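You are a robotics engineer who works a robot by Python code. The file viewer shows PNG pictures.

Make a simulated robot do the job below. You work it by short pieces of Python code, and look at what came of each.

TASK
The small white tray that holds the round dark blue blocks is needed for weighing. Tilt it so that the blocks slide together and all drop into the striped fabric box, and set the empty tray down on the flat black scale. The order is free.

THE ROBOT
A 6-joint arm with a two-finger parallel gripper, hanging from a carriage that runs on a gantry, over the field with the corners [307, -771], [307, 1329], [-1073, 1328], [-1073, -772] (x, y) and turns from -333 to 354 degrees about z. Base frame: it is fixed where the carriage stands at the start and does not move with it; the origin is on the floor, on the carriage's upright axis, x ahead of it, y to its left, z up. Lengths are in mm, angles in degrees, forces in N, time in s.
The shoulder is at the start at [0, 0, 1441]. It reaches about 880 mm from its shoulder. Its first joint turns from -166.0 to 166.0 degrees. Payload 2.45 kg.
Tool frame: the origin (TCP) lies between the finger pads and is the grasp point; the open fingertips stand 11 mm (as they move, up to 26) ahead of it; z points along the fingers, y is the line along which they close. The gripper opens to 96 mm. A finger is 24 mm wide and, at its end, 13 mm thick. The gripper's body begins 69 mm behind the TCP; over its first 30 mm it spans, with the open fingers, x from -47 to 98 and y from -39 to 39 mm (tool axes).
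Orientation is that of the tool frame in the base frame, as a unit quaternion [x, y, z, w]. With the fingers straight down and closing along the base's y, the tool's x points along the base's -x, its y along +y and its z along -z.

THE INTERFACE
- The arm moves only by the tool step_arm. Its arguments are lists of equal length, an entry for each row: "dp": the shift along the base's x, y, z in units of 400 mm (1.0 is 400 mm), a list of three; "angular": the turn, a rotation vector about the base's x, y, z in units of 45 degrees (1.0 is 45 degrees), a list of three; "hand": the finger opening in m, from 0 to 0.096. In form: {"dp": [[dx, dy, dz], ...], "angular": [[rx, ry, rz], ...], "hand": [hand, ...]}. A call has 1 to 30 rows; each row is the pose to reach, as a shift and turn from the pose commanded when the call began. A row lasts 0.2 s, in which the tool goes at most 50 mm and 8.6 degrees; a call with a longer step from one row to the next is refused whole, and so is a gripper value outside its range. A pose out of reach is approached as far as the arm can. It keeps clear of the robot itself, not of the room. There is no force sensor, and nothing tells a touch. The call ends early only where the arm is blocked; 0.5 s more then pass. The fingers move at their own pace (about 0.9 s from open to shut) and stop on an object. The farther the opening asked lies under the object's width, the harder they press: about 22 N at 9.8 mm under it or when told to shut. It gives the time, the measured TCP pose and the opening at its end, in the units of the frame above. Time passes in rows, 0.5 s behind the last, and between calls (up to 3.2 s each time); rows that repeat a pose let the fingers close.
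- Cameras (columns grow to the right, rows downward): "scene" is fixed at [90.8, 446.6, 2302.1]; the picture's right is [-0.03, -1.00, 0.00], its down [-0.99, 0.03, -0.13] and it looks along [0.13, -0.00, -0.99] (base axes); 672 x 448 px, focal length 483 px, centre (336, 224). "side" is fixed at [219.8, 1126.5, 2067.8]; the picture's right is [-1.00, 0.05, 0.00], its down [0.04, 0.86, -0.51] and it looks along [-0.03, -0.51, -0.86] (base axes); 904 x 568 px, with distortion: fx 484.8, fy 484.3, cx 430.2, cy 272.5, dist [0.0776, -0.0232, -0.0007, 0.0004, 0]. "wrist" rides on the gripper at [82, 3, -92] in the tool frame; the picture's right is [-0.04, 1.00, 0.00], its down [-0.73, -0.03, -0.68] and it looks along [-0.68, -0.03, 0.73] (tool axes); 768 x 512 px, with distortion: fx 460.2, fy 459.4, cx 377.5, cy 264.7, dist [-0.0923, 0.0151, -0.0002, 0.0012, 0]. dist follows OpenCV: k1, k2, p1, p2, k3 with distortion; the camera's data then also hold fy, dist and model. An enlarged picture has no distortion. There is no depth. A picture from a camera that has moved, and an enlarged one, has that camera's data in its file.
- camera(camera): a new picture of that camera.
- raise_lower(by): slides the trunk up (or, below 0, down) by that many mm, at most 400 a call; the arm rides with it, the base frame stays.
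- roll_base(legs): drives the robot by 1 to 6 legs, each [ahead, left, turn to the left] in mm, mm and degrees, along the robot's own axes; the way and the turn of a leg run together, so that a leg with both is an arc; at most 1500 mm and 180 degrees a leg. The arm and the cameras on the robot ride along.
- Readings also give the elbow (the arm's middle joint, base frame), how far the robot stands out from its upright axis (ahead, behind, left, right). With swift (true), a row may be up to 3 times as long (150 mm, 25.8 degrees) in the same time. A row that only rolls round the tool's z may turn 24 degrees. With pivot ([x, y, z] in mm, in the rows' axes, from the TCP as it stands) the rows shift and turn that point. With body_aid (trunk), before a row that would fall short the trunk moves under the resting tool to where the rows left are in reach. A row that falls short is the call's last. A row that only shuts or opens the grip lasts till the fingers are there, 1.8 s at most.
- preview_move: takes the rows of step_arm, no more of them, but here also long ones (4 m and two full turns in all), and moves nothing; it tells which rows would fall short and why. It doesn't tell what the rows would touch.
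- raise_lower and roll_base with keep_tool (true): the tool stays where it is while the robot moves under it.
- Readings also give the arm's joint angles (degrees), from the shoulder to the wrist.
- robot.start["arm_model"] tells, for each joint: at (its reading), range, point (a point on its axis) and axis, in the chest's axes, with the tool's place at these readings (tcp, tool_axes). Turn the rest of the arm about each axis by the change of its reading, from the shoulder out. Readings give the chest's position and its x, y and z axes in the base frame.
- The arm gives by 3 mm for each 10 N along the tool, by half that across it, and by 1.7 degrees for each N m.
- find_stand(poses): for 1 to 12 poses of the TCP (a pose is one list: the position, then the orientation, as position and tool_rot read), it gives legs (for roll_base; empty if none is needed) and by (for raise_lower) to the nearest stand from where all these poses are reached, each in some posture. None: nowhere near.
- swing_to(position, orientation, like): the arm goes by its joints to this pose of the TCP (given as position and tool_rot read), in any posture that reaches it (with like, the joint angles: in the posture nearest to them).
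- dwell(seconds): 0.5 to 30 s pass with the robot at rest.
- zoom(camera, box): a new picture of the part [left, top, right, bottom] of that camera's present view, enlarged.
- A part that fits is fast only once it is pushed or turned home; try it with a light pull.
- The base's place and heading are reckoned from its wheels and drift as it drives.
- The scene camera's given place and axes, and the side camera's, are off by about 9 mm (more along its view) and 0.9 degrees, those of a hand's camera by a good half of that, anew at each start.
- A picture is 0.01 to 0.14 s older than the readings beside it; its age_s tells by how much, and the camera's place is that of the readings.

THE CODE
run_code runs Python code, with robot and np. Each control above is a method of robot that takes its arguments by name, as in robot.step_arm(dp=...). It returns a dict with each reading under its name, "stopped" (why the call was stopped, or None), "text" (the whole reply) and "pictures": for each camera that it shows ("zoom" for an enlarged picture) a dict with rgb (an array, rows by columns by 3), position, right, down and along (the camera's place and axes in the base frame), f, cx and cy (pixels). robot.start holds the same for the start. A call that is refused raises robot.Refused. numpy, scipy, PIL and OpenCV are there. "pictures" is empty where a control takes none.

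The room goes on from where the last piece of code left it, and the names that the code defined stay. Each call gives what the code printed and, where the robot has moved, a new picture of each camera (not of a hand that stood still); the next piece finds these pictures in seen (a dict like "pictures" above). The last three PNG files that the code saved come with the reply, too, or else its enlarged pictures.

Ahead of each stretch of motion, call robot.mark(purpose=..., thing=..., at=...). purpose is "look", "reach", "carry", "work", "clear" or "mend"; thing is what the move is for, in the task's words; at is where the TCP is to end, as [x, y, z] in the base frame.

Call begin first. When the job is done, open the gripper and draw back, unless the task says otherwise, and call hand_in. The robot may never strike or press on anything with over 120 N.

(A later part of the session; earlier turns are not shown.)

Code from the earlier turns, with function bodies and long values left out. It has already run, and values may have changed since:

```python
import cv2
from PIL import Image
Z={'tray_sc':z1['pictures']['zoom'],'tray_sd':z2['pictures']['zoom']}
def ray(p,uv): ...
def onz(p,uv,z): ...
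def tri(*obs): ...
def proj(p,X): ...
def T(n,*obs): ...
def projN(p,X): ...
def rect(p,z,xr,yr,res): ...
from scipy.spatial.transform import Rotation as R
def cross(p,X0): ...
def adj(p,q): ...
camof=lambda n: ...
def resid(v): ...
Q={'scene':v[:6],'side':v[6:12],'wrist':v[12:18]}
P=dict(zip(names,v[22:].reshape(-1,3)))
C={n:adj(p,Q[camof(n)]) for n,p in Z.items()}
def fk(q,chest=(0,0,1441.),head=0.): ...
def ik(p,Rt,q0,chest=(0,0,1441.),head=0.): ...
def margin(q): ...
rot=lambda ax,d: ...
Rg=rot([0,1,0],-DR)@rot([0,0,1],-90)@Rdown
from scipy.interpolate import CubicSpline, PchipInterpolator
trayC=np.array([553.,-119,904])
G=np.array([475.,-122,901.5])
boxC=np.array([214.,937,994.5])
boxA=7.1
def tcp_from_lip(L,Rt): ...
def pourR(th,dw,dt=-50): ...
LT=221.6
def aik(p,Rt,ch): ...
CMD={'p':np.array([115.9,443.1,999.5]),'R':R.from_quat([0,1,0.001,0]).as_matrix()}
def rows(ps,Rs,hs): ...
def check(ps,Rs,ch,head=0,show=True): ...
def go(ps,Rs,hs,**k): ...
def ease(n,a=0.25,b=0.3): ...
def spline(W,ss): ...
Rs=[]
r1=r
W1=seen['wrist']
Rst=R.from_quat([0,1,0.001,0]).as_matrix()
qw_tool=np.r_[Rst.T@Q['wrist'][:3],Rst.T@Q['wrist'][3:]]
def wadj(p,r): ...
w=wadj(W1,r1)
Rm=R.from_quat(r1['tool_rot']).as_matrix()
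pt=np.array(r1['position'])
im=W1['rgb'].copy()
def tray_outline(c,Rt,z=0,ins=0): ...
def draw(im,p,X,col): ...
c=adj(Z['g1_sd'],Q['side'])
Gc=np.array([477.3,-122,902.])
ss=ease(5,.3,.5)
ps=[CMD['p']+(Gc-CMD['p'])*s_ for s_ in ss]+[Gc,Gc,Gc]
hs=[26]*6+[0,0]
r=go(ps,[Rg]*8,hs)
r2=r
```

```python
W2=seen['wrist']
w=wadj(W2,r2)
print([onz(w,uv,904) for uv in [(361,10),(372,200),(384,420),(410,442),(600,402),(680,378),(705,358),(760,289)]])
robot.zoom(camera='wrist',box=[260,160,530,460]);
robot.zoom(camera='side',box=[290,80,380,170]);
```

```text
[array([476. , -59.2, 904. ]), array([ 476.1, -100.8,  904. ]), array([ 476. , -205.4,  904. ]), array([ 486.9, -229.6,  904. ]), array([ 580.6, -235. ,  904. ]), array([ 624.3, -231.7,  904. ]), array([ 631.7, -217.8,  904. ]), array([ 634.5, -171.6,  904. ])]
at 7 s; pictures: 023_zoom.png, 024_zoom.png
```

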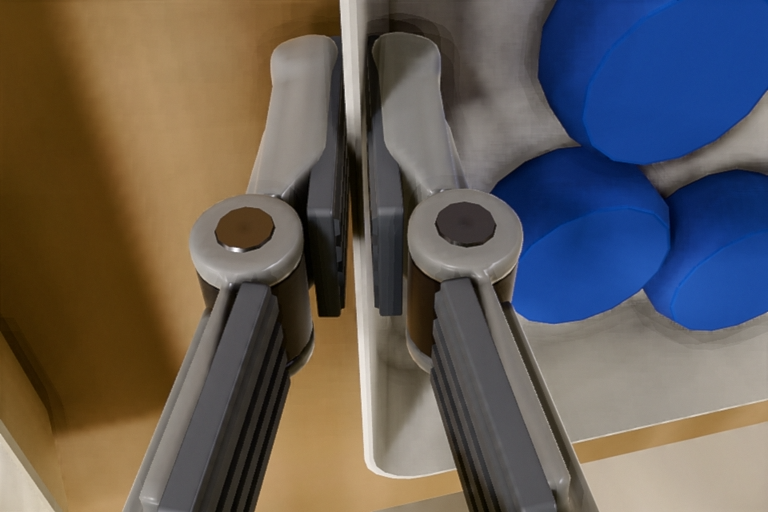

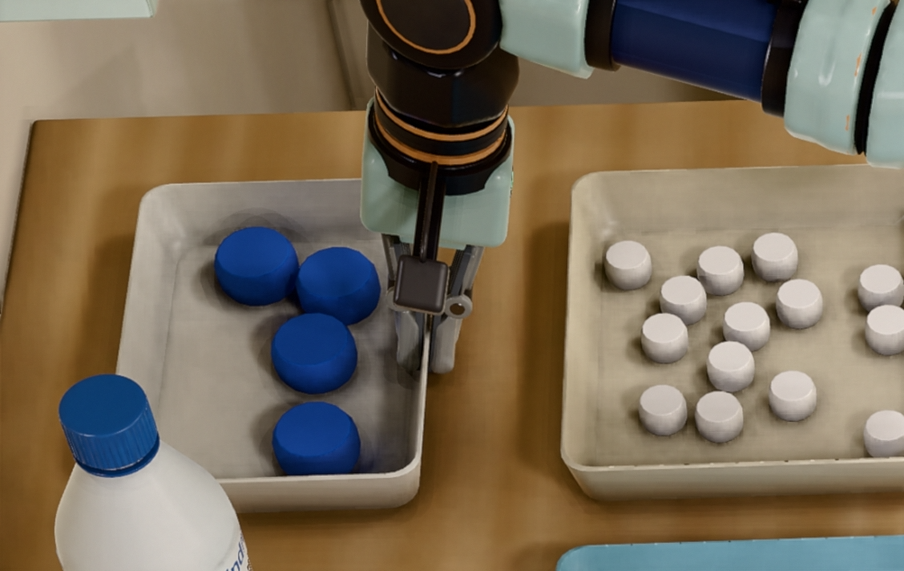

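```python
robot.mark(purpose='carry',thing='small white tray with the round dark blue blocks',at=[477,-122,1017])
r=robot.raise_lower(by=115);print(r['text']);r3=r
```

```text
time: 8.9
position: [477.4, -123.0, 1016.0]
tool_rot: [0.704, 0.703, 0.075, 0.073]
width: 3.3
joint angles: [15.9, 17.6, 0.0, 80.1, 3.4, -86.1, 74.3]
elbow: [136.1, -41.6, 1229.7]
trunk travel left (down, up): [-590.0, 12.0]
robot x, y, heading: [0.9, 0.8, 0.3]
stands out: [496.0, 94.0, 124.0, 170.0]
chest position: [-0.6, -0.2, 1554.3]
chest axes: [[1.0, 0.0, -0.0002], [0.0, 1.0, 0.0001], [0.0002, -0.0001, 1.0]]
at 9 s; pictures: scene, wrist, side
```

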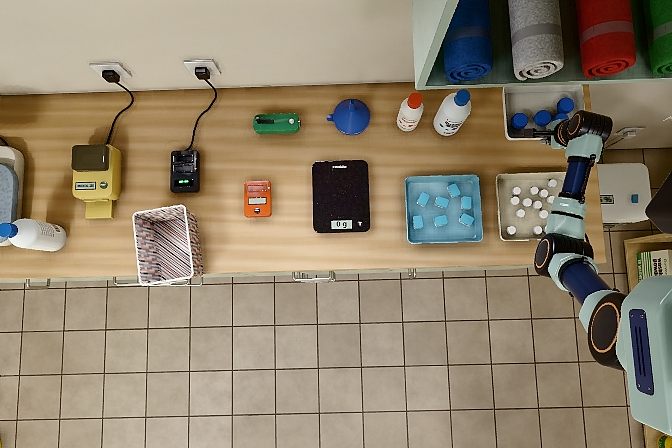

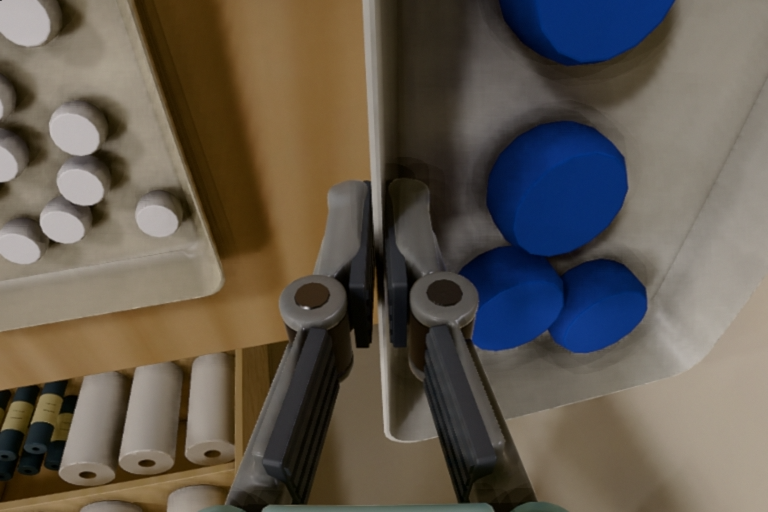

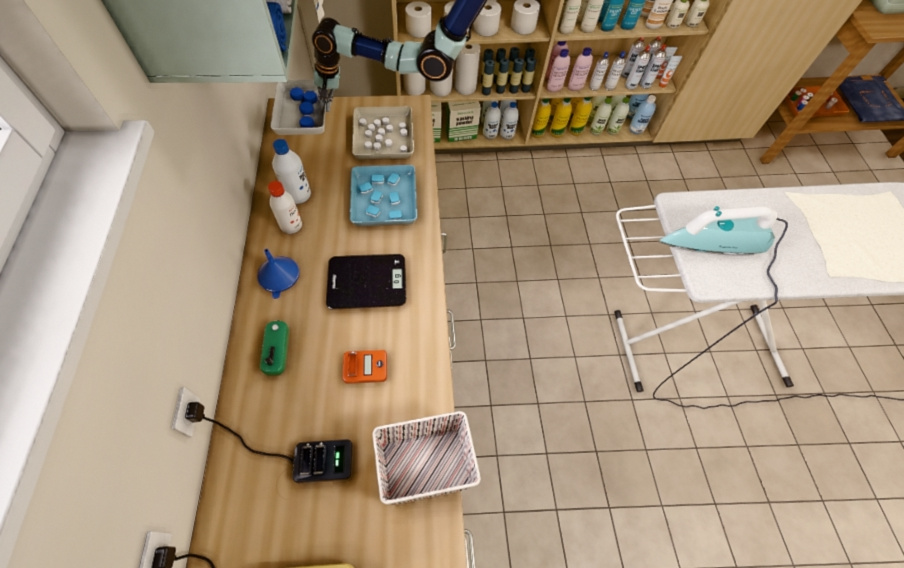

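```python
print('printer',onz(C['S_sc'],(110,170),1000),onz(C['S_sc'],(112,218),900),'bottle',onz(C['S_sc'],(66,238),870),onz(C['S_sc'],(7,230),1080))
G=np.array([476.5,-122.5,902.]);trayC=np.array([554.,-119,904])
lip_t=np.array([74.,-105,0])
def pose_k(k):
    th,psi,L=k[0],k[1],np.array(k[2:5]);Rt=pourR(th,psi-50);p,Rm=tcp_from_lip(L,Rt);return p,Rm,Rt,L
Rb=rot([0,0,1],boxA)
def tray_pts(Rt,L):
    c=L-Rt@lip_t
    return np.vstack([tray_outline(c,Rt),tray_outline(c,Rt,-19,4),tray_outline(c,Rt,-38,9)])
tt=np.linspace(-1,1,80)
rimP=np.vstack([np.c_[100*tt,73+0*tt,0*tt],np.c_[100*tt,-73+0*tt,0*tt],np.c_[100+0*tt,73*tt,0*tt],np.c_[-100+0*tt,73*tt,0*tt]])@Rb.T+boxC
from scipy.spatial import cKDTree
rimT=cKDTree(rimP)
def report(ks,ch):
    pp=None
    for k in ks:
        p,Rm,Rt,L=pose_k(k);q=aik(p,Rm,ch)
        st=(0,0) if pp is None else (np.linalg.norm(p-pp),np.degrees(R.from_matrix(Rm@Rp.T).magnitude()))
        Wp=p-LT*Rm[:,2];tp=tray_pts(Rt,L)
        print('th %.0f psi %.0f'%tuple(k[:2]),np.round(L),np.round(p),'st %.0f %.1f'%st,None if q is None else (np.round(q).astype(int).tolist(),round(margin(q))),'rim %.0f low %.0f'%(rimT.query(tp)[0].min(),tp[:,2].min()),'W',np.round(Wp),'elb z',None if q is None else round(fk(q,ch)[2][2][2]))
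        pp,Rp=p,Rm
KA=np.array([[0,0,468,254,1018],[0,2,410,560,1070],[8,5,300,820,1082],[32,4,228,942,1064],[55,-4,209,965,1044]],float)
KB=np.array([[55,-4,209,965,1044],[80,-19,209,965,1022],[100,-26,209,967,1012],[118,-28,209,969,1010]],float)
for ch in ((-160,480,1554),):
    report(KA,ch);report(KB,ch)
print(aik(np.array([288,444,922.]),Rg,ch))
```

```text
printer [ 426.8 1086.8 1000. ] [ 307.4 1125.3  900. ] bottle [ 255.5 1277.4  870. ] [ 255.7 1309.6 1080. ]
th 0 psi 0 [ 468.  254. 1018.] [ 316.  356. 1016.] st 0 0.0 ([16, 18, 80, 3, -86, 74], 29) rim 405 low 980 W [ 270.  356. 1233.] elb z 1228
th 0 psi 2 [ 410.  560. 1070.] [ 255.  656. 1068.] st 311 2.0 ([-25, 12, 98, -5, -99, 112], 16) rim 114 low 1032 W [ 209.  655. 1285.] elb z 1216
th 8 psi 5 [ 300.  820. 1082.] [ 141.  907. 1104.] st 278 8.5 ([-55, 26, 84, -1, -101, 141], 14) rim 56 low 1046 W [ 117.  881. 1323.] elb z 1253
th 32 psi 4 [ 228.  942. 1064.] [  88. 1014. 1155.] st 130 24.0 ([-57, 35, 76, 21, -95, 151], 20) rim 57 low 1037 W [ 124.  925. 1355.] elb z 1283
th 55 psi -4 [ 209.  965. 1044.] [ 108. 1018. 1186.] st 37 24.3 ([-49, 31, 79, 42, -85, 154], 18) rim 39 low 1031 W [ 174.  867. 1335.] elb z 1268
th 55 psi -4 [ 209.  965. 1044.] [ 108. 1018. 1186.] st 0 0.0 ([-49, 31, 79, 42, -85, 154], 18) rim 39 low 1031 W [ 174.  867. 1335.] elb z 1268
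th 80 psi -19 [ 209.  965. 1022.] [ 150.  977. 1194.] st 59 29.1 ([-39, 19, 83, 65, -68, 149], 23) rim 32 low 1020 W [ 192.  770. 1261.] elb z 1232
th 100 psi -26 [ 209.  967. 1012.] [ 167.  927. 1185.] st 53 21.2 ([-33, 12, 78, 93, -62, 129], 43) rim 35 low 1010 W [ 185.  706. 1176.] elb z 1215
th 118 psi -28 [ 209.  969. 1010.] [ 176.  880. 1166.] st 52 18.1 ([-29, 13, 59, 118, -73, 107], 42) rim 38 low 1008 W [ 184.  672. 1090.] elb z 1217
[  5.1  11.6  70.9   1.1 -70.5  84.6]
at 9 s; pictures: none, as the robot has not moved
```

```python
robot.mark(purpose='carry',thing='small white tray with the round dark blue blocks',at=[317,357,1016])
r=robot.roll_base(legs=[[-160,55,0],[0,425,0]]);print(r['text']);r4=r
```

```text
time: 12.6
position: [319.3, 356.3, 1015.9]
tool_rot: [0.705, 0.702, 0.075, 0.073]
width: 3.3
joint angles: [15.9, 17.6, 0.0, 80.1, 3.4, -86.2, 74.3]
elbow: [-18.7, 437.7, 1232.8]
trunk travel left (down, up): [-589.0, 13.0]
robot x, y, heading: [-154.1, 480.8, -0.4]
stands out: [497.0, 94.0, 124.0, 170.0]
chest position: [-157.0, 479.2, 1554.4]
chest axes: [[1.0, -0.0013, -0.0002], [0.0013, 1.0, 0.0], [0.0002, 0.0, 1.0]]
at 13 s; pictures: scene, wrist, side
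```

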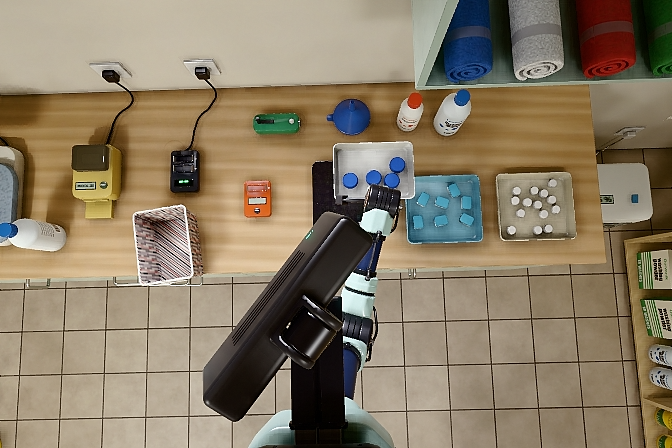

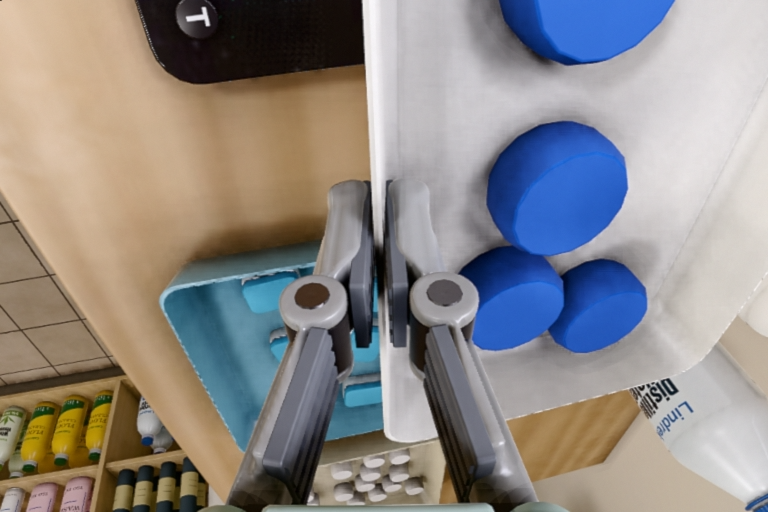

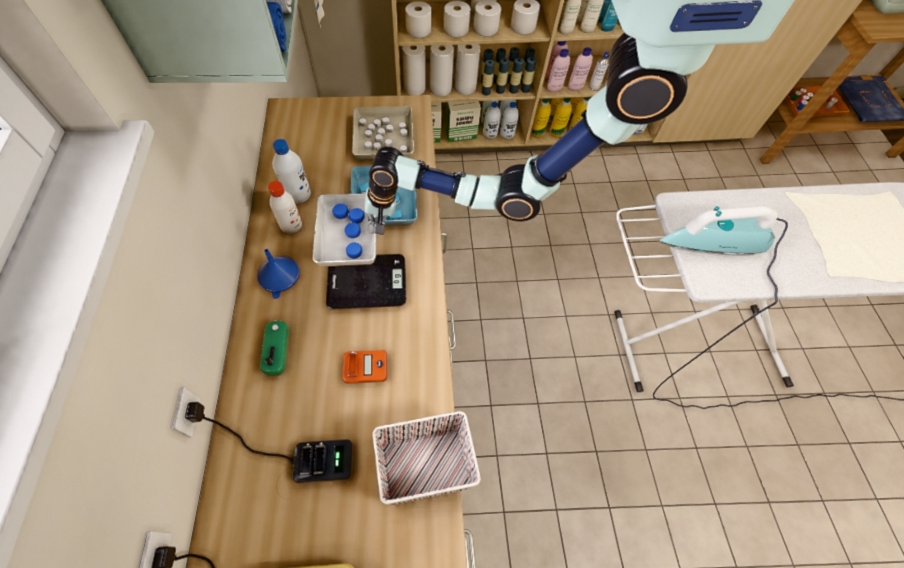

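```python
W4=seen['wrist'];w=wadj(W4,r4)
print('T by wrist',onz(w,(197,17),887.9),'vs',P['T'])
Z['h_sc']=robot.zoom(camera='scene',box=[315,130,435,210])['pictures']['zoom']
Z['h_sd']=robot.zoom(camera='side',box=[295,180,415,275])['pictures']['zoom']
def tray_pose(r):
    Rm=R.from_quat(r['tool_rot']).as_matrix();Rt=Rm@Rg.T;return np.array(r['position'])+Rt@(trayC-G),Rt
c,Rt=tray_pose(r4)
for n in('h_sc','h_sd'):
    im=Z[n]['rgb'].copy();draw(im,adj(Z[n],Q[camof(n)]),tray_outline(c,Rt),(255,0,0));Image.fromarray(im).save(n+'.png')
```

```text
T by wrist [269.6 393.9 887.9] vs [269.8 392.5 887.9]
at 13 s; pictures: h_sc.png, h_sd.png
```

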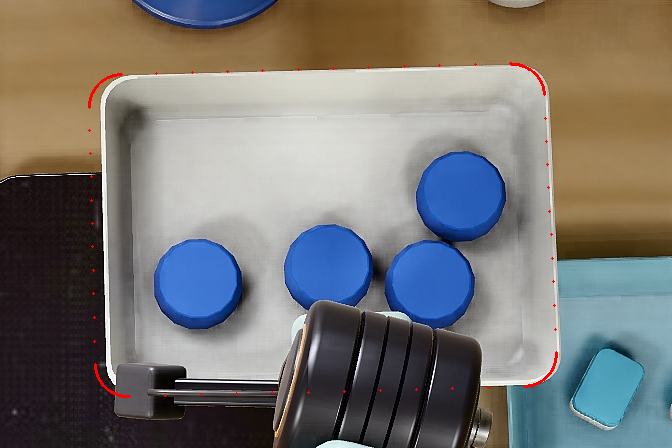

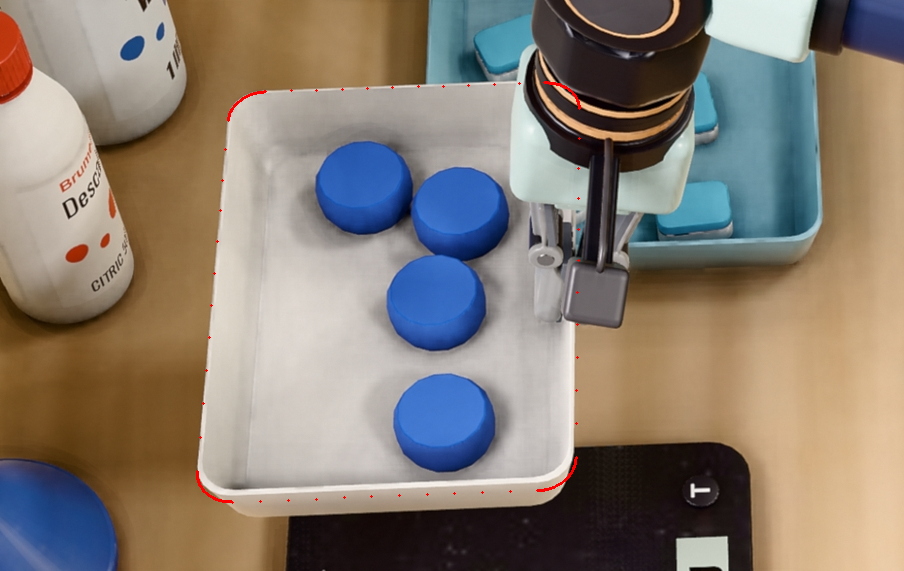

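```python
trayC=np.array([554.,-121.5,904]);lip_t=np.array([74.,-104,0])
ch=tuple(r4['chest position'])
CMD['p']=np.array(r4['position']);CMD['R']=R.from_quat(r4['tool_rot']).as_matrix()
L0=CMD['p']-(G-trayC-lip_t)
KA=np.array([[0,0,*L0],[0,2,415,560,1072],[7,5,305,820,1084],[30,4,232,938,1066],[55,-4,209,965,1044]],float)
def keypath(K,n,a,b,vp=42.,vr=4.5):
    K=np.array(K,float)
    def cost(K):
        pr=[pose_k(k) for k in K]
        return np.array([np.hypot(np.linalg.norm(y[0]-x[0])/vp,np.degrees(R.from_matrix(y[1]@x[1].T).magnitude())/vr) for x,y in zip(pr,pr[1:])])
    u=np.r_[0,np.cumsum(cost(K))];f=PchipInterpolator(u,K);uu=np.linspace(0,u[-1],300)
    l=np.r_[0,np.cumsum(cost(f(uu)))]
    return f(np.interp(ease(n,a,b)*l[-1],l,uu))
ks=keypath(KA,30,.2,.15)
report(ks,ch)
ps=[pose_k(k)[0] for k in ks];Rs=[pose_k(k)[1] for k in ks];hs=[0]*len(ks)
print(robot.preview_move(**rows(ps,Rs,hs))['text'])
```

```text
th 0 psi 0 [ 470.  259. 1019.] [ 319.  362. 1017.] st 0 0.0 ([15, 17, 81, 3, -87, 75], 28) rim 402 low 981 W [ 273.  362. 1234.] elb z 1227
th 0 psi 0 [ 469.  275. 1023.] [ 317.  377. 1021.] st 16 0.1 ([13, 16, 83, 3, -88, 77], 27) rim 387 low 985 W [ 271.  377. 1238.] elb z 1225
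th 0 psi 0 [ 467.  300. 1029.] [ 315.  402. 1027.] st 26 0.1 ([10, 15, 86, 2, -89, 80], 26) rim 362 low 991 W [ 269.  402. 1243.] elb z 1222
th 0 psi 0 [ 462.  333. 1036.] [ 310.  435. 1034.] st 34 0.2 ([6, 14, 89, 1, -91, 84], 24) rim 330 low 998 W [ 264.  434. 1251.] elb z 1219
th 0 psi 1 [ 457.  371. 1044.] [ 304.  472. 1042.] st 39 0.2 ([1, 12, 92, 0, -93, 88], 22) rim 294 low 1006 W [ 258.  472. 1259.] elb z 1217
th 0 psi 1 [ 449.  412. 1052.] [ 296.  513. 1050.] st 42 0.3 ([-5, 12, 95, -1, -95, 94], 20) rim 255 low 1014 W [ 250.  512. 1267.] elb z 1215
th 0 psi 1 [ 441.  454. 1059.] [ 287.  553. 1057.] st 42 0.3 ([-10, 11, 97, -2, -96, 99], 19) rim 216 low 1021 W [ 241.  553. 1274.] elb z 1214
th 0 psi 1 [ 431.  495. 1065.] [ 277.  594. 1063.] st 42 0.3 ([-16, 11, 98, -3, -98, 104], 17) rim 177 low 1027 W [ 231.  593. 1280.] elb z 1215
th 0 psi 2 [ 421.  537. 1070.] [ 266.  635. 1068.] st 42 0.3 ([-22, 12, 98, -4, -99, 109], 16) rim 138 low 1032 W [ 220.  633. 1285.] elb z 1216
th 0 psi 2 [ 410.  578. 1073.] [ 255.  675. 1071.] st 42 0.4 ([-28, 13, 97, -5, -99, 114], 16) rim 100 low 1035 W [ 209.  673. 1288.] elb z 1218
th 0 psi 3 [ 397.  619. 1076.] [ 240.  715. 1075.] st 42 0.6 ([-33, 15, 96, -6, -100, 119], 15) rim 67 low 1038 W [ 195.  712. 1292.] elb z 1221
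th 1 psi 3 [ 381.  659. 1078.] [ 224.  753. 1079.] st 42 0.8 ([-38, 16, 94, -6, -101, 124], 14) rim 51 low 1040 W [ 181.  747. 1297.] elb z 1225
th 2 psi 4 [ 365.  697. 1080.] [ 207.  790. 1084.] st 41 1.1 ([-43, 18, 92, -6, -101, 128], 14) rim 54 low 1043 W [ 166.  782. 1302.] elb z 1230
th 3 psi 4 [ 348.  735. 1082.] [ 189.  826. 1089.] st 41 1.3 ([-47, 20, 90, -5, -101, 132], 14) rim 57 low 1044 W [ 152.  815. 1308.] elb z 1236
th 5 psi 5 [ 330.  772. 1083.] [ 171.  862. 1095.] st 40 1.5 ([-51, 23, 87, -4, -101, 136], 14) rim 57 low 1046 W [ 137.  846. 1313.] elb z 1243
th 6 psi 5 [ 312.  807. 1084.] [ 153.  896. 1101.] st 39 1.7 ([-55, 26, 84, -3, -101, 139], 14) rim 57 low 1047 W [ 123.  875. 1320.] elb z 1252
th 9 psi 5 [ 295.  839. 1084.] [ 136.  927. 1108.] st 36 2.3 ([-57, 29, 81, -1, -100, 143], 15) rim 55 low 1047 W [ 113.  900. 1327.] elb z 1261
th 12 psi 5 [ 280.  865. 1081.] [ 122.  952. 1116.] st 30 3.3 ([-59, 31, 78, 2, -99, 145], 16) rim 52 low 1046 W [ 108.  916. 1334.] elb z 1269
th 16 psi 5 [ 266.  887. 1078.] [ 111.  973. 1124.] st 25 3.7 ([-60, 32, 77, 5, -98, 147], 17) rim 57 low 1045 W [ 107.  927. 1341.] elb z 1275
th 19 psi 5 [ 255.  905. 1075.] [ 102.  989. 1132.] st 21 4.0 ([-60, 34, 76, 9, -97, 149], 18) rim 69 low 1043 W [ 108.  933. 1346.] elb z 1280
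th 24 psi 4 [ 244.  921. 1071.] [  95. 1002. 1140.] st 17 4.2 ([-59, 34, 75, 13, -96, 150], 19) rim 66 low 1041 W [ 112.  935. 1351.] elb z 1283
th 28 psi 4 [ 235.  934. 1068.] [  90. 1011. 1149.] st 13 4.3 ([-59, 35, 75, 17, -95, 151], 20) rim 61 low 1039 W [ 118.  933. 1354.] elb z 1285
th 32 psi 4 [ 229.  942. 1064.] [  89. 1016. 1157.] st 10 4.4 ([-58, 35, 76, 21, -94, 151], 21) rim 57 low 1037 W [ 126.  926. 1356.] elb z 1284
th 37 psi 3 [ 223.  949. 1060.] [  89. 1020. 1164.] st 8 4.5 ([-56, 34, 76, 25, -93, 152], 20) rim 53 low 1036 W [ 135.  918. 1356.] elb z 1283
th 41 psi 2 [ 217.  956. 1057.] [  91. 1023. 1171.] st 7 4.5 ([-55, 34, 77, 29, -92, 153], 19) rim 48 low 1034 W [ 144.  910. 1354.] elb z 1281
th 45 psi 0 [ 213.  960. 1053.] [  94. 1024. 1177.] st 7 4.5 ([-54, 33, 77, 33, -90, 153], 19) rim 44 low 1033 W [ 153.  900. 1350.] elb z 1279
th 49 psi -1 [ 211.  963. 1049.] [  99. 1024. 1181.] st 7 4.2 ([-52, 32, 78, 37, -88, 154], 18) rim 41 low 1032 W [ 161.  888. 1346.] elb z 1275
th 52 psi -3 [ 209.  965. 1047.] [ 103. 1022. 1185.] st 6 3.4 ([-51, 32, 78, 39, -87, 154], 18) rim 39 low 1031 W [ 168.  878. 1341.] elb z 1272
th 54 psi -4 [ 209.  965. 1045.] [ 107. 1020. 1187.] st 4 2.2 ([-50, 31, 79, 41, -86, 154], 18) rim 38 low 1031 W [ 173.  871. 1337.] elb z 1270
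th 55 psi -4 [ 209.  965. 1044.] [ 108. 1019. 1187.] st 2 0.8 ([-50, 31, 79, 42, -85, 154], 18) rim 38 low 1030 W [ 174.  868. 1336.] elb z 1269
every row is in reach
at 13 s; pictures: scene, wrist, side
```

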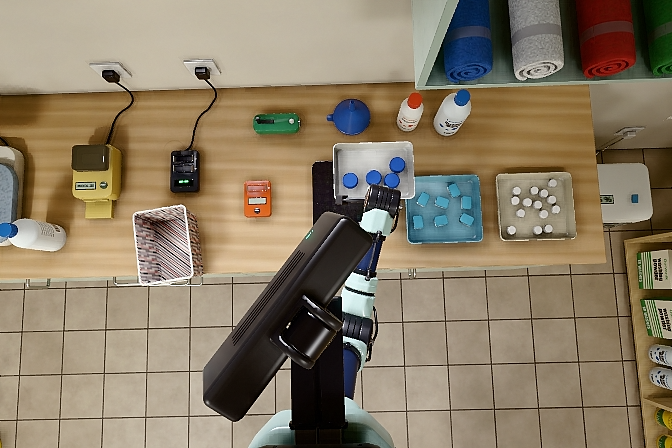

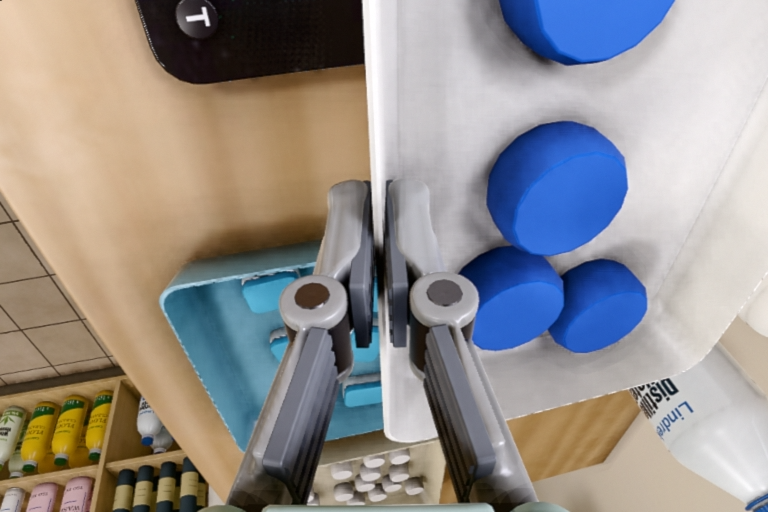

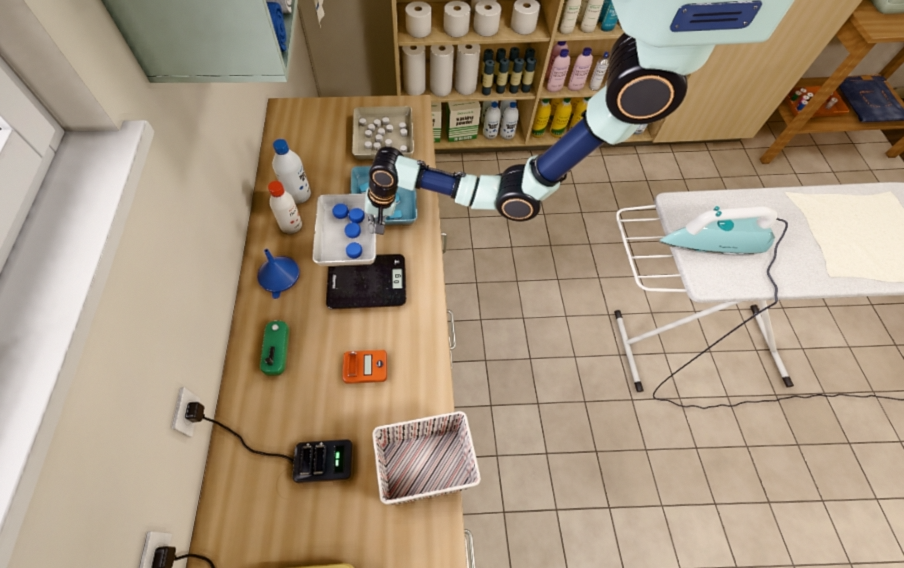

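```python
KA=np.array([[0,0,*L0],[0,2,415,560,1072],[6,5,303,825,1084],[26,4,232,938,1068],[46,0,211,963,1050]],float)
ks=keypath(KA,30,.18,.27)
ps=[pose_k(k)[0] for k in ks];Rs=[pose_k(k)[1] for k in ks];hs=[0]*len(ks)
st=np.linalg.norm(np.diff(np.vstack([CMD['p']]+ps),axis=0),axis=1)
print(st.max(),np.round(ks[:,0]),min(margin(aik(p,Rm,ch)) for p,Rm in zip(ps,Rs)),min(rimT.query(tray_pts(*pose_k(k)[2:]))[0].min() for k in ks))
assert st.max()<49
robot.mark(purpose='work',thing='tilt the small white tray over the striped fabric box',at=ps[-1].tolist())
r=go(ps,Rs,hs);r5=r
```

```text
41.06899368640441 [ 0.  0.  0.  0.  0.  0.  0.  0.  0.  0.  0.  1.  2.  2.  4.  5.  7.  9. 13. 17. 20. 25. 29. 33. 37. 40. 42. 44. 46. 46.] 13.920064083847478 40.321552433307275
time: 18.9
position: [94.6, 1025.1, 1176.0]
tool_rot: [0.686, 0.646, 0.101, -0.32]
width: 3.3
joint angles: [-53.5, 33.3, 0.0, 76.4, 33.9, -89.2, 152.7]
elbow: [-20.8, 661.9, 1280.5]
joints allow a turn about the tool's z of: [20.0, -320.0]
trunk travel left (down, up): [-589.0, 13.0]
robot x, y, heading: [-154.1, 481.2, -0.4]
stands out: [372.0, 96.0, 574.0, 96.0]
chest position: [-156.9, 479.5, 1554.4]
chest axes: [[1.0, -0.0013, 0.0], [0.0013, 1.0, -0.0002], [0.0, 0.0002, 1.0]]
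at 19 s; pictures: scene, wrist, side
```

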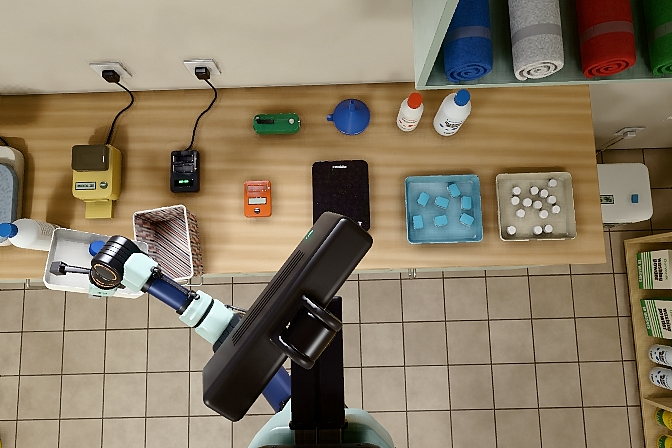

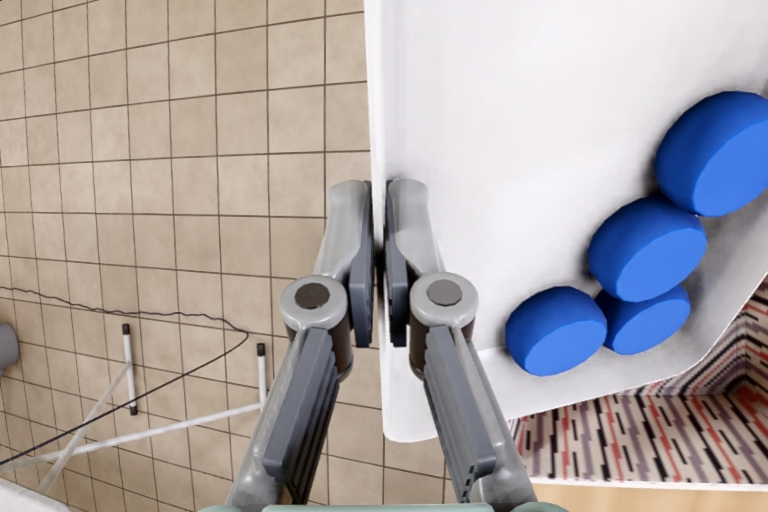

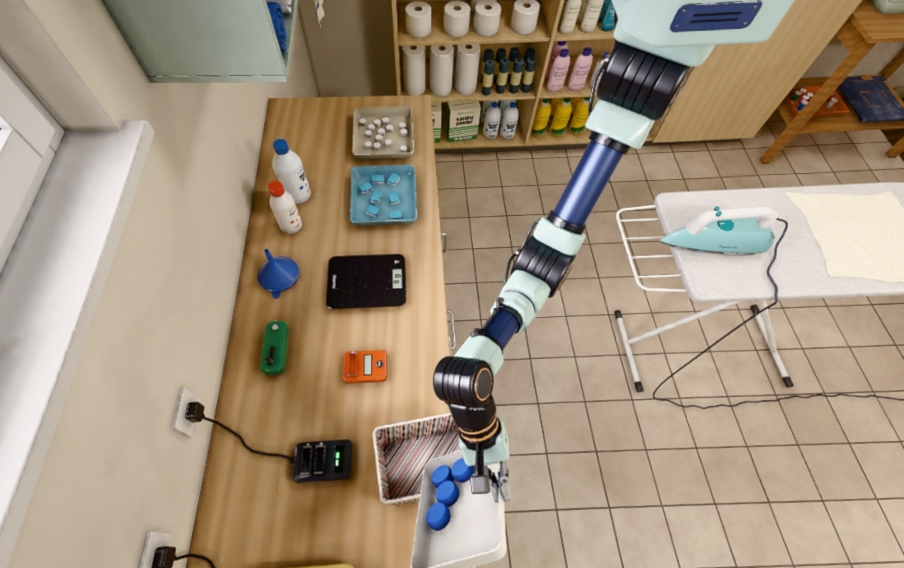

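```python
W5=seen['wrist'];w=wadj(W5,r5)
im=W5['rgb'].copy();c,Rt=tray_pose(r5)
draw(im,w,rimP,(0,255,0));draw(im,w,tray_outline(c,Rt),(255,0,0));Image.fromarray(im).save('ov.png')
Z['p_sd']=robot.zoom(camera='side',box=[350,400,600,567])['pictures']['zoom']
im=Z['p_sd']['rgb'].copy();cc=adj(Z['p_sd'],Q['side']);draw(im,cc,rimP,(0,255,0));draw(im,cc,tray_outline(c,Rt),(255,0,0));Image.fromarray(im).save('ov2.png')
KB=np.array([[46,0,211,963,1050],[65,-9,206,969,1035],[82,-20,202,975,1019],[98,-28,201,977,1007],[118,-30,201,978,1004]],float)
dth=np.array([1.5,3,4,4.5,4.5,4.5,4.5,4.3,4,3.5,3,2.6,2.3,2.1,2,2,2,2,2,2,2,2,2,1.8,1.4,.5]);th=46+np.cumsum(dth)*72/dth.sum()
ks=PchipInterpolator(KB[:,0],KB)(th)
report(ks,ch)
ps=[pose_k(k)[0] for k in ks];Rs=[pose_k(k)[1] for k in ks];hs=[0]*len(ks)
print(robot.preview_move(**rows(ps,Rs,hs))['text'])
```

```text
th 48 psi -1 [ 211.  963. 1049.] [  96. 1025. 1178.] st 0 0.0 ([-53, 33, 77, 35, -89, 153], 19) rim 40 low 1031 W [ 157.  894. 1346.] elb z 1277
th 51 psi -2 [ 210.  964. 1047.] [ 101. 1023. 1182.] st 7 3.3 ([-52, 32, 78, 38, -87, 154], 18) rim 39 low 1030 W [ 165.  884. 1342.] elb z 1274
th 55 psi -4 [ 209.  966. 1043.] [ 107. 1020. 1186.] st 9 4.5 ([-50, 31, 79, 42, -85, 154], 18) rim 37 low 1030 W [ 173.  870. 1336.] elb z 1269
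th 59 psi -6 [ 207.  967. 1040.] [ 115. 1015. 1190.] st 10 5.2 ([-48, 29, 79, 46, -83, 154], 18) rim 36 low 1029 W [ 181.  853. 1326.] elb z 1263
th 64 psi -8 [ 206.  969. 1036.] [ 122. 1010. 1193.] st 10 5.2 ([-46, 27, 80, 50, -80, 154], 18) rim 34 low 1028 W [ 187.  837. 1315.] elb z 1257
th 69 psi -11 [ 205.  970. 1032.] [ 129. 1004. 1195.] st 9 5.4 ([-44, 25, 81, 54, -77, 153], 19) rim 33 low 1027 W [ 191.  820. 1302.] elb z 1250
th 73 psi -14 [ 204.  972. 1027.] [ 136.  998. 1195.] st 9 5.6 ([-43, 23, 82, 58, -73, 152], 20) rim 31 low 1025 W [ 190.  803. 1286.] elb z 1243
th 78 psi -17 [ 203.  974. 1023.] [ 141.  991. 1195.] st 9 5.4 ([-42, 21, 83, 62, -69, 151], 21) rim 30 low 1020 W [ 188.  788. 1270.] elb z 1236
th 82 psi -20 [ 202.  975. 1019.] [ 146.  983. 1193.] st 9 4.8 ([-41, 18, 83, 67, -65, 149], 23) rim 29 low 1017 W [ 185.  774. 1254.] elb z 1230
th 85 psi -22 [ 202.  976. 1016.] [ 149.  976. 1192.] st 9 4.2 ([-40, 16, 83, 71, -62, 146], 26) rim 27 low 1013 W [ 182.  761. 1238.] elb z 1225
th 88 psi -24 [ 201.  976. 1013.] [ 152.  969. 1189.] st 8 3.6 ([-39, 15, 83, 75, -60, 143], 29) rim 25 low 1011 W [ 178.  751. 1225.] elb z 1221
th 91 psi -25 [ 201.  976. 1011.] [ 153.  962. 1187.] st 7 3.1 ([-39, 13, 82, 79, -58, 141], 31) rim 24 low 1008 W [ 174.  743. 1212.] elb z 1218
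th 94 psi -27 [ 201.  977. 1009.] [ 155.  956. 1185.] st 6 2.6 ([-38, 12, 82, 82, -57, 138], 34) rim 23 low 1006 W [ 171.  736. 1201.] elb z 1216
th 96 psi -27 [ 201.  977. 1008.] [ 156.  951. 1183.] st 6 2.3 ([-38, 11, 81, 86, -56, 135], 37) rim 23 low 1005 W [ 169.  730. 1192.] elb z 1215
th 98 psi -28 [ 201.  977. 1007.] [ 157.  945. 1182.] st 6 2.1 ([-37, 11, 80, 89, -56, 132], 40) rim 23 low 1004 W [ 168.  724. 1182.] elb z 1214
th 100 psi -28 [ 201.  977. 1007.] [ 158.  940. 1181.] st 6 2.1 ([-36, 10, 79, 93, -56, 129], 43) rim 23 low 1004 W [ 168.  718. 1173.] elb z 1213
th 102 psi -29 [ 201.  977. 1006.] [ 159.  934. 1179.] st 6 2.1 ([-36, 10, 78, 96, -57, 126], 46) rim 23 low 1003 W [ 167.  713. 1163.] elb z 1212
th 104 psi -29 [ 201.  977. 1006.] [ 160.  928. 1177.] st 6 2.1 ([-35, 10, 76, 100, -57, 123], 49) rim 23 low 1003 W [ 167.  708. 1154.] elb z 1212
th 106 psi -29 [ 201.  978. 1005.] [ 161.  922. 1175.] st 6 2.1 ([-35, 10, 75, 103, -58, 120], 52) rim 23 low 1003 W [ 167.  703. 1144.] elb z 1211
th 108 psi -29 [ 201.  978. 1005.] [ 162.  917. 1173.] st 6 2.1 ([-34, 10, 73, 107, -60, 117], 55) rim 24 low 1002 W [ 166.  699. 1134.] elb z 1211
th 110 psi -30 [ 201.  978. 1005.] [ 163.  911. 1171.] st 6 2.1 ([-34, 10, 71, 110, -61, 114], 54) rim 24 low 1002 W [ 166.  694. 1124.] elb z 1211
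th 112 psi -30 [ 201.  978. 1004.] [ 163.  905. 1168.] st 6 2.1 ([-33, 10, 68, 113, -63, 111], 51) rim 24 low 1002 W [ 166.  691. 1114.] elb z 1212
th 114 psi -30 [ 201.  978. 1004.] [ 164.  900. 1166.] st 6 2.1 ([-33, 10, 66, 116, -65, 109], 48) rim 25 low 1002 W [ 166.  687. 1104.] elb z 1212
th 116 psi -30 [ 201.  978. 1004.] [ 165.  895. 1163.] st 6 1.9 ([-32, 11, 64, 118, -66, 106], 46) rim 26 low 1002 W [ 166.  684. 1095.] elb z 1213
th 117 psi -30 [ 201.  978. 1004.] [ 166.  891. 1161.] st 4 1.4 ([-32, 11, 62, 120, -68, 105], 44) rim 26 low 1002 W [ 167.  682. 1088.] elb z 1214
th 118 psi -30 [ 201.  978. 1004.] [ 166.  890. 1161.] st 2 0.5 ([-32, 11, 61, 121, -69, 104], 43) rim 26 low 1002 W [ 167.  681. 1085.] elb z 1214
every row is in reach
at 19 s; pictures: scene, wrist, side, ov.png, ov2.png
```

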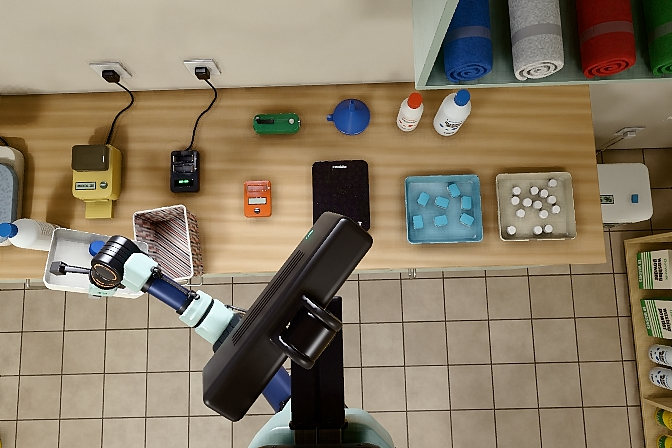

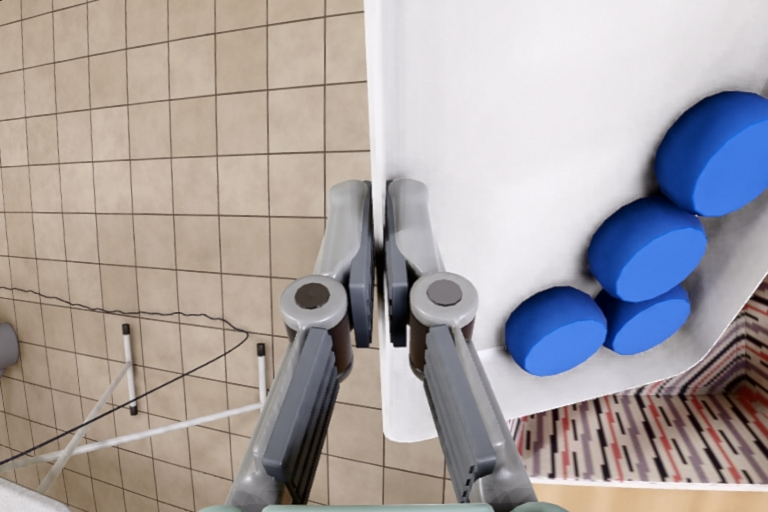

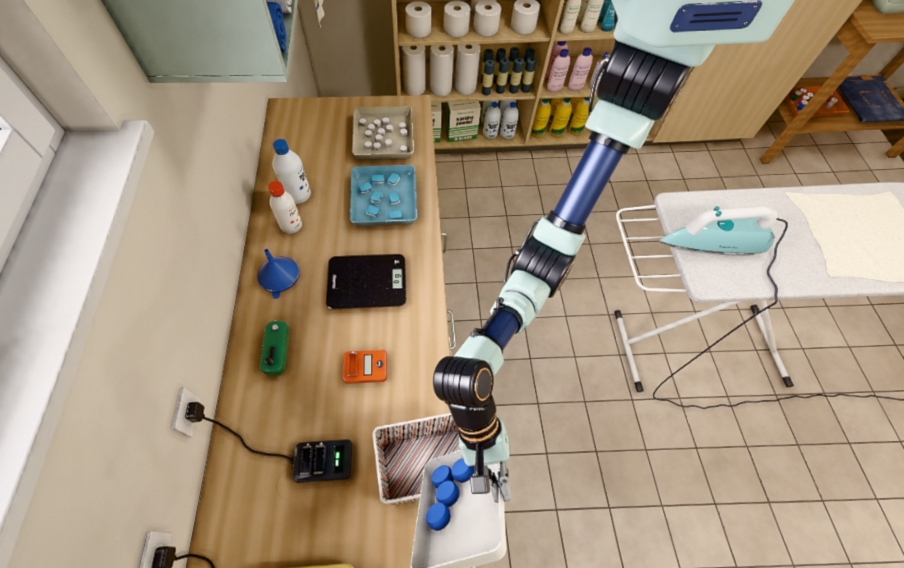

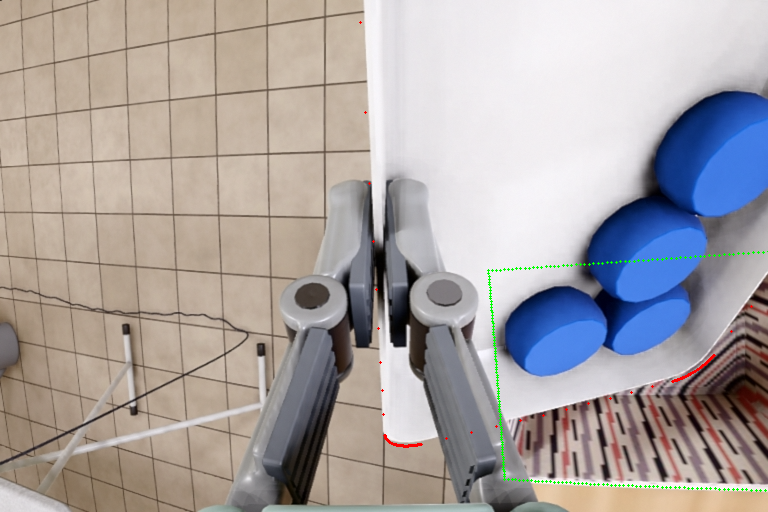

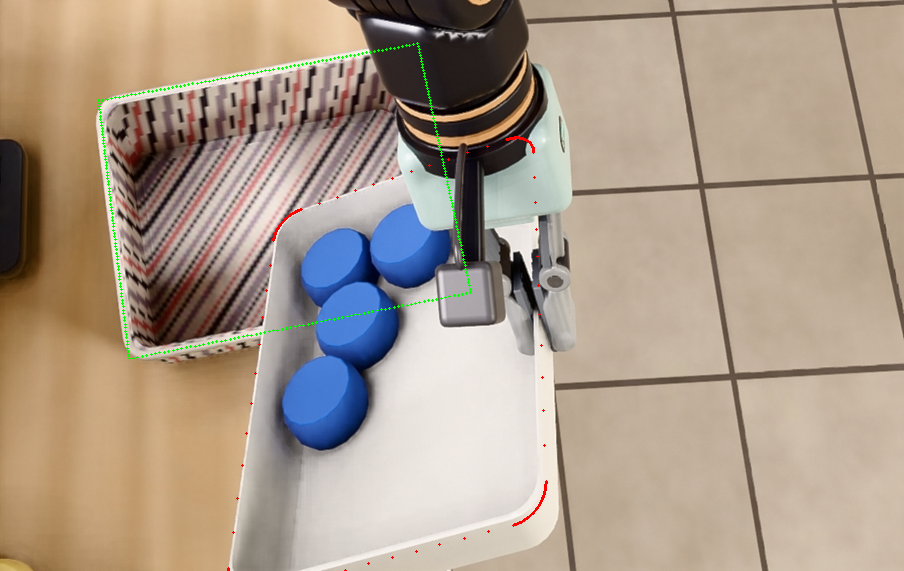

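```python
robot.mark(purpose='work',thing='pour the round dark blue blocks into the striped fabric box',at=ps[-1].tolist())
r=go(ps,Rs,hs);r6=r;k_end=ks[-1]
```

```text
time: 24.5
position: [166.6, 887.3, 1161.5]
tool_rot: [-0.529, -0.225, -0.318, 0.754]
width: 3.3
joint angles: [-31.8, 11.2, 0.0, 60.8, 120.7, -68.8, 104.5]
elbow: [-69.3, 537.3, 1214.2]
joints allow a turn about the tool's z of: [60.0, -270.0]
trunk travel left (down, up): [-589.0, 13.0]
robot x, y, heading: [-154.1, 481.2, -0.4]
stands out: [410.0, 95.0, 440.0, 95.0]
chest position: [-156.9, 479.6, 1554.4]
chest axes: [[1.0, -0.0013, -0.0001], [0.0013, 1.0, -0.0001], [0.0001, 0.0001, 1.0]]
at 24 s; pictures: scene, wrist, side
```

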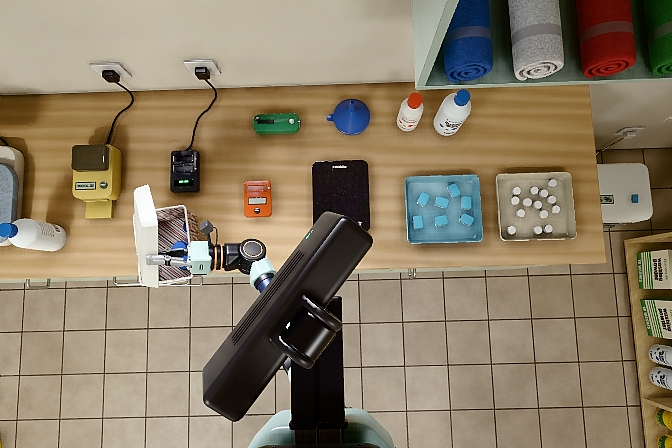

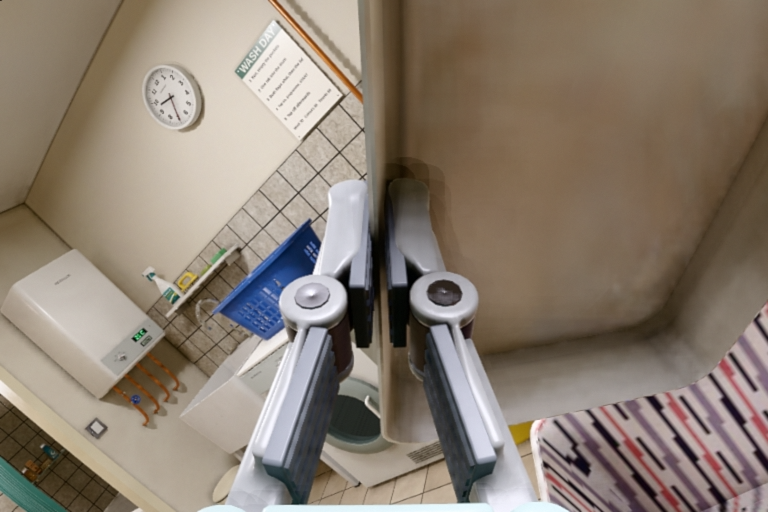

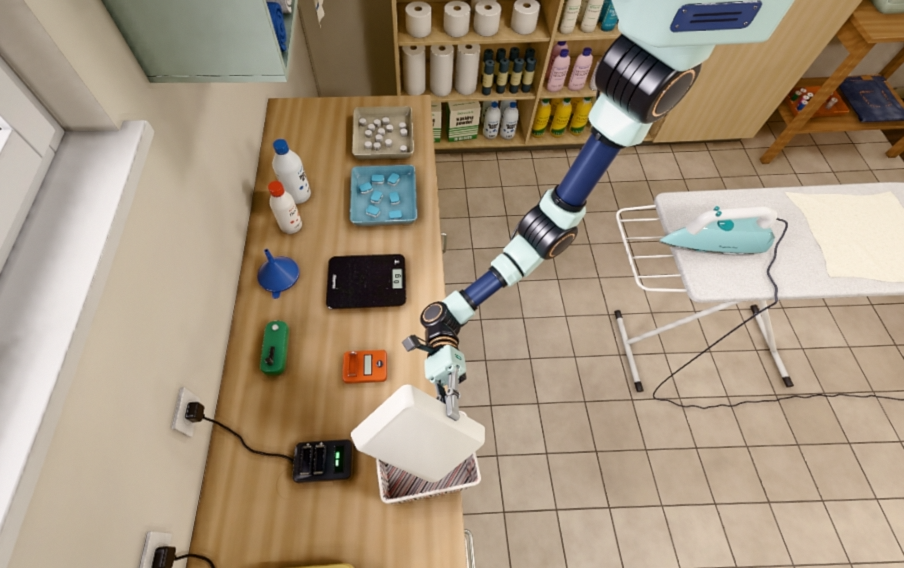

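```python
zz=robot.zoom(camera='scene',box=[110,180,260,295])
for z in (864,866,868):
    print(z,onz(C['cab_sc'],(490,280),z),onz(C['cab_sd'],(600,221),z))
print(onz(adj(W1,np.r_[R.from_quat(r1['tool_rot']).as_matrix()@qw_tool[:3],R.from_quat(r1['tool_rot']).as_matrix()@qw_tool[3:]]),(600,340),866))
T('table corner',(wadj(W1,r1),(669,323)),(C['cab_sd'],(418,226)))
Lp=np.array([365.,447,923.5])+lip_t
KC=np.array([k_end,[100,-26,208,955,1022],[68,-16,262,820,1048],[30,-6,365,580,1020],[6,-1,428,385,972],[0,0,Lp[0],Lp[1],Lp[2]+20]],float)
ks=keypath(KC,25,.22,.3,vp=40,vr=6.5)
ks=np.vstack([ks[:-1],[[0,0,Lp[0],Lp[1],Lp[2]+dz] for dz in (16,10,5,2,0.7)]])
report(ks,ch)
ps=[pose_k(k)[0] for k in ks];Rs=[pose_k(k)[1] for k in ks];hs=[0]*len(ks)
```

```text
864 [ 566.1 -328.8  864. ] [ 437.8 -329.9  864. ]
866 [ 565.4 -327.8  866. ] [ 437.5 -327.4  866. ]
868 [ 564.8 -326.7  868. ] [ 437.1 -325.   868. ]
[ 649.3 -328.4  866. ]
table corner [ 713.9 -328.8  864.9] [0.3, 0.3]
th 117 psi -30 [ 201.  978. 1005.] [ 166.  892. 1163.] st 0 0.0 ([-32, 11, 62, 119, -68, 106], 45) rim 27 low 1003 W [ 168.  682. 1091.] elb z 1214
th 114 psi -29 [ 201.  976. 1008.] [ 166.  898. 1170.] st 9 3.0 ([-32, 10, 67, 115, -65, 110], 49) rim 29 low 1006 W [ 170.  685. 1109.] elb z 1212
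th 109 psi -28 [ 203.  971. 1013.] [ 166.  905. 1180.] st 13 4.9 ([-32, 10, 73, 107, -63, 118], 52) rim 35 low 1011 W [ 175.  688. 1137.] elb z 1212
th 103 psi -27 [ 206.  960. 1019.] [ 166.  912. 1192.] st 13 6.5 ([-32, 10, 79, 96, -62, 128], 44) rim 45 low 1017 W [ 182.  692. 1172.] elb z 1212
th 96 psi -25 [ 212.  945. 1026.] [ 168.  917. 1202.] st 11 7.6 ([-32, 11, 85, 85, -64, 138], 34) rim 54 low 1024 W [ 191.  696. 1210.] elb z 1214
th 88 psi -22 [ 222.  918. 1034.] [ 172.  910. 1210.] st 11 7.9 ([-31, 13, 89, 75, -70, 146], 26) rim 64 low 1031 W [ 203.  694. 1247.] elb z 1218
th 81 psi -20 [ 235.  885. 1041.] [ 178.  896. 1215.] st 16 7.7 ([-29, 15, 93, 68, -78, 151], 21) rim 48 low 1039 W [ 216.  688. 1279.] elb z 1222
th 74 psi -18 [ 250.  849. 1046.] [ 184.  878. 1215.] st 19 7.5 ([-28, 17, 95, 62, -86, 152], 20) rim 49 low 1044 W [ 227.  680. 1304.] elb z 1226
th 67 psi -16 [ 265.  813. 1048.] [ 190.  858. 1209.] st 22 7.3 ([-26, 18, 96, 57, -92, 152], 20) rim 51 low 1042 W [ 235.  673. 1322.] elb z 1230
th 60 psi -14 [ 281.  777. 1046.] [ 196.  835. 1198.] st 26 7.0 ([-25, 19, 97, 52, -98, 150], 17) rim 70 low 1036 W [ 241.  665. 1332.] elb z 1232
th 54 psi -12 [ 297.  740. 1043.] [ 203.  810. 1184.] st 30 6.5 ([-24, 19, 97, 47, -102, 147], 13) rim 92 low 1029 W [ 246.  655. 1336.] elb z 1232
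th 48 psi -10 [ 314.  702. 1039.] [ 211.  782. 1168.] st 33 6.1 ([-22, 19, 98, 43, -106, 142], 9) rim 106 low 1021 W [ 250.  643. 1336.] elb z 1232
th 42 psi -9 [ 330.  665. 1034.] [ 219.  753. 1150.] st 35 5.8 ([-20, 19, 97, 37, -108, 137], 7) rim 116 low 1012 W [ 253.  629. 1331.] elb z 1230
th 37 psi -8 [ 346.  629. 1028.] [ 228.  722. 1132.] st 37 5.5 ([-18, 18, 97, 32, -109, 131], 6) rim 122 low 1003 W [ 255.  614. 1323.] elb z 1228
th 32 psi -6 [ 361.  592. 1022.] [ 235.  690. 1113.] st 38 5.3 ([-16, 16, 97, 27, -109, 125], 6) rim 125 low 995 W [ 255.  597. 1313.] elb z 1225
th 27 psi -5 [ 374.  555. 1016.] [ 243.  657. 1093.] st 39 5.1 ([-14, 15, 97, 22, -108, 119], 7) rim 138 low 986 W [ 254.  579. 1300.] elb z 1222
th 22 psi -4 [ 387.  518. 1009.] [ 250.  622. 1074.] st 41 4.7 ([-11, 14, 96, 17, -106, 112], 9) rim 156 low 978 W [ 253.  558. 1286.] elb z 1219
th 18 psi -3 [ 399.  481. 1001.] [ 258.  586. 1053.] st 42 4.5 ([-8, 12, 94, 13, -103, 106], 12) rim 182 low 968 W [ 252.  535. 1269.] elb z 1217
th 14 psi -2 [410. 446. 993.] [ 266.  552. 1032.] st 41 4.2 ([-5, 11, 92, 10, -99, 100], 16) rim 213 low 958 W [ 251.  513. 1250.] elb z 1215
th 10 psi -2 [420. 414. 983.] [ 273.  520. 1011.] st 39 3.9 ([-2, 11, 89, 7, -94, 95], 21) rim 243 low 947 W [ 250.  492. 1229.] elb z 1213
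th 6 psi -1 [427. 388. 973.] [278. 493. 991.] st 34 3.5 ([1, 10, 86, 5, -88, 91], 27) rim 267 low 936 W [ 247.  475. 1209.] elb z 1212
th 4 psi -1 [433. 368. 962.] [282. 472. 971.] st 29 2.8 ([2, 10, 83, 3, -83, 88], 32) rim 288 low 925 W [ 245.  462. 1190.] elb z 1212
th 2 psi -0 [436. 354. 952.] [285. 458. 955.] st 22 2.0 ([4, 10, 79, 2, -79, 86], 36) rim 304 low 915 W [ 243.  453. 1173.] elb z 1212
th 0 psi -0 [438. 346. 946.] [287. 449. 945.] st 14 1.2 ([5, 10, 77, 1, -76, 85], 39) rim 314 low 908 W [ 242.  448. 1162.] elb z 1212
th 0 psi 0 [439. 343. 940.] [288. 446. 938.] st 8 0.4 ([5, 10, 76, 1, -74, 85], 41) rim 319 low 902 W [ 241.  446. 1154.] elb z 1213
th 0 psi 0 [439. 343. 934.] [288. 446. 932.] st 6 0.0 ([5, 11, 74, 1, -73, 85], 42) rim 320 low 896 W [ 241.  446. 1148.] elb z 1213
th 0 psi 0 [439. 343. 928.] [288. 446. 926.] st 5 0.0 ([5, 11, 73, 1, -72, 85], 43) rim 321 low 890 W [ 241.  446. 1143.] elb z 1213
th 0 psi 0 [439. 343. 926.] [288. 446. 924.] st 3 0.0 ([5, 11, 72, 1, -71, 85], 44) rim 321 low 888 W [ 241.  446. 1140.] elb z 1214
th 0 psi 0 [439. 343. 924.] [288. 446. 922.] st 1 0.0 ([5, 11, 72, 1, -71, 85], 44) rim 322 low 886 W [ 241.  446. 1139.] elb z 1214
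at 24 s; pictures: 040_zoom.png
```

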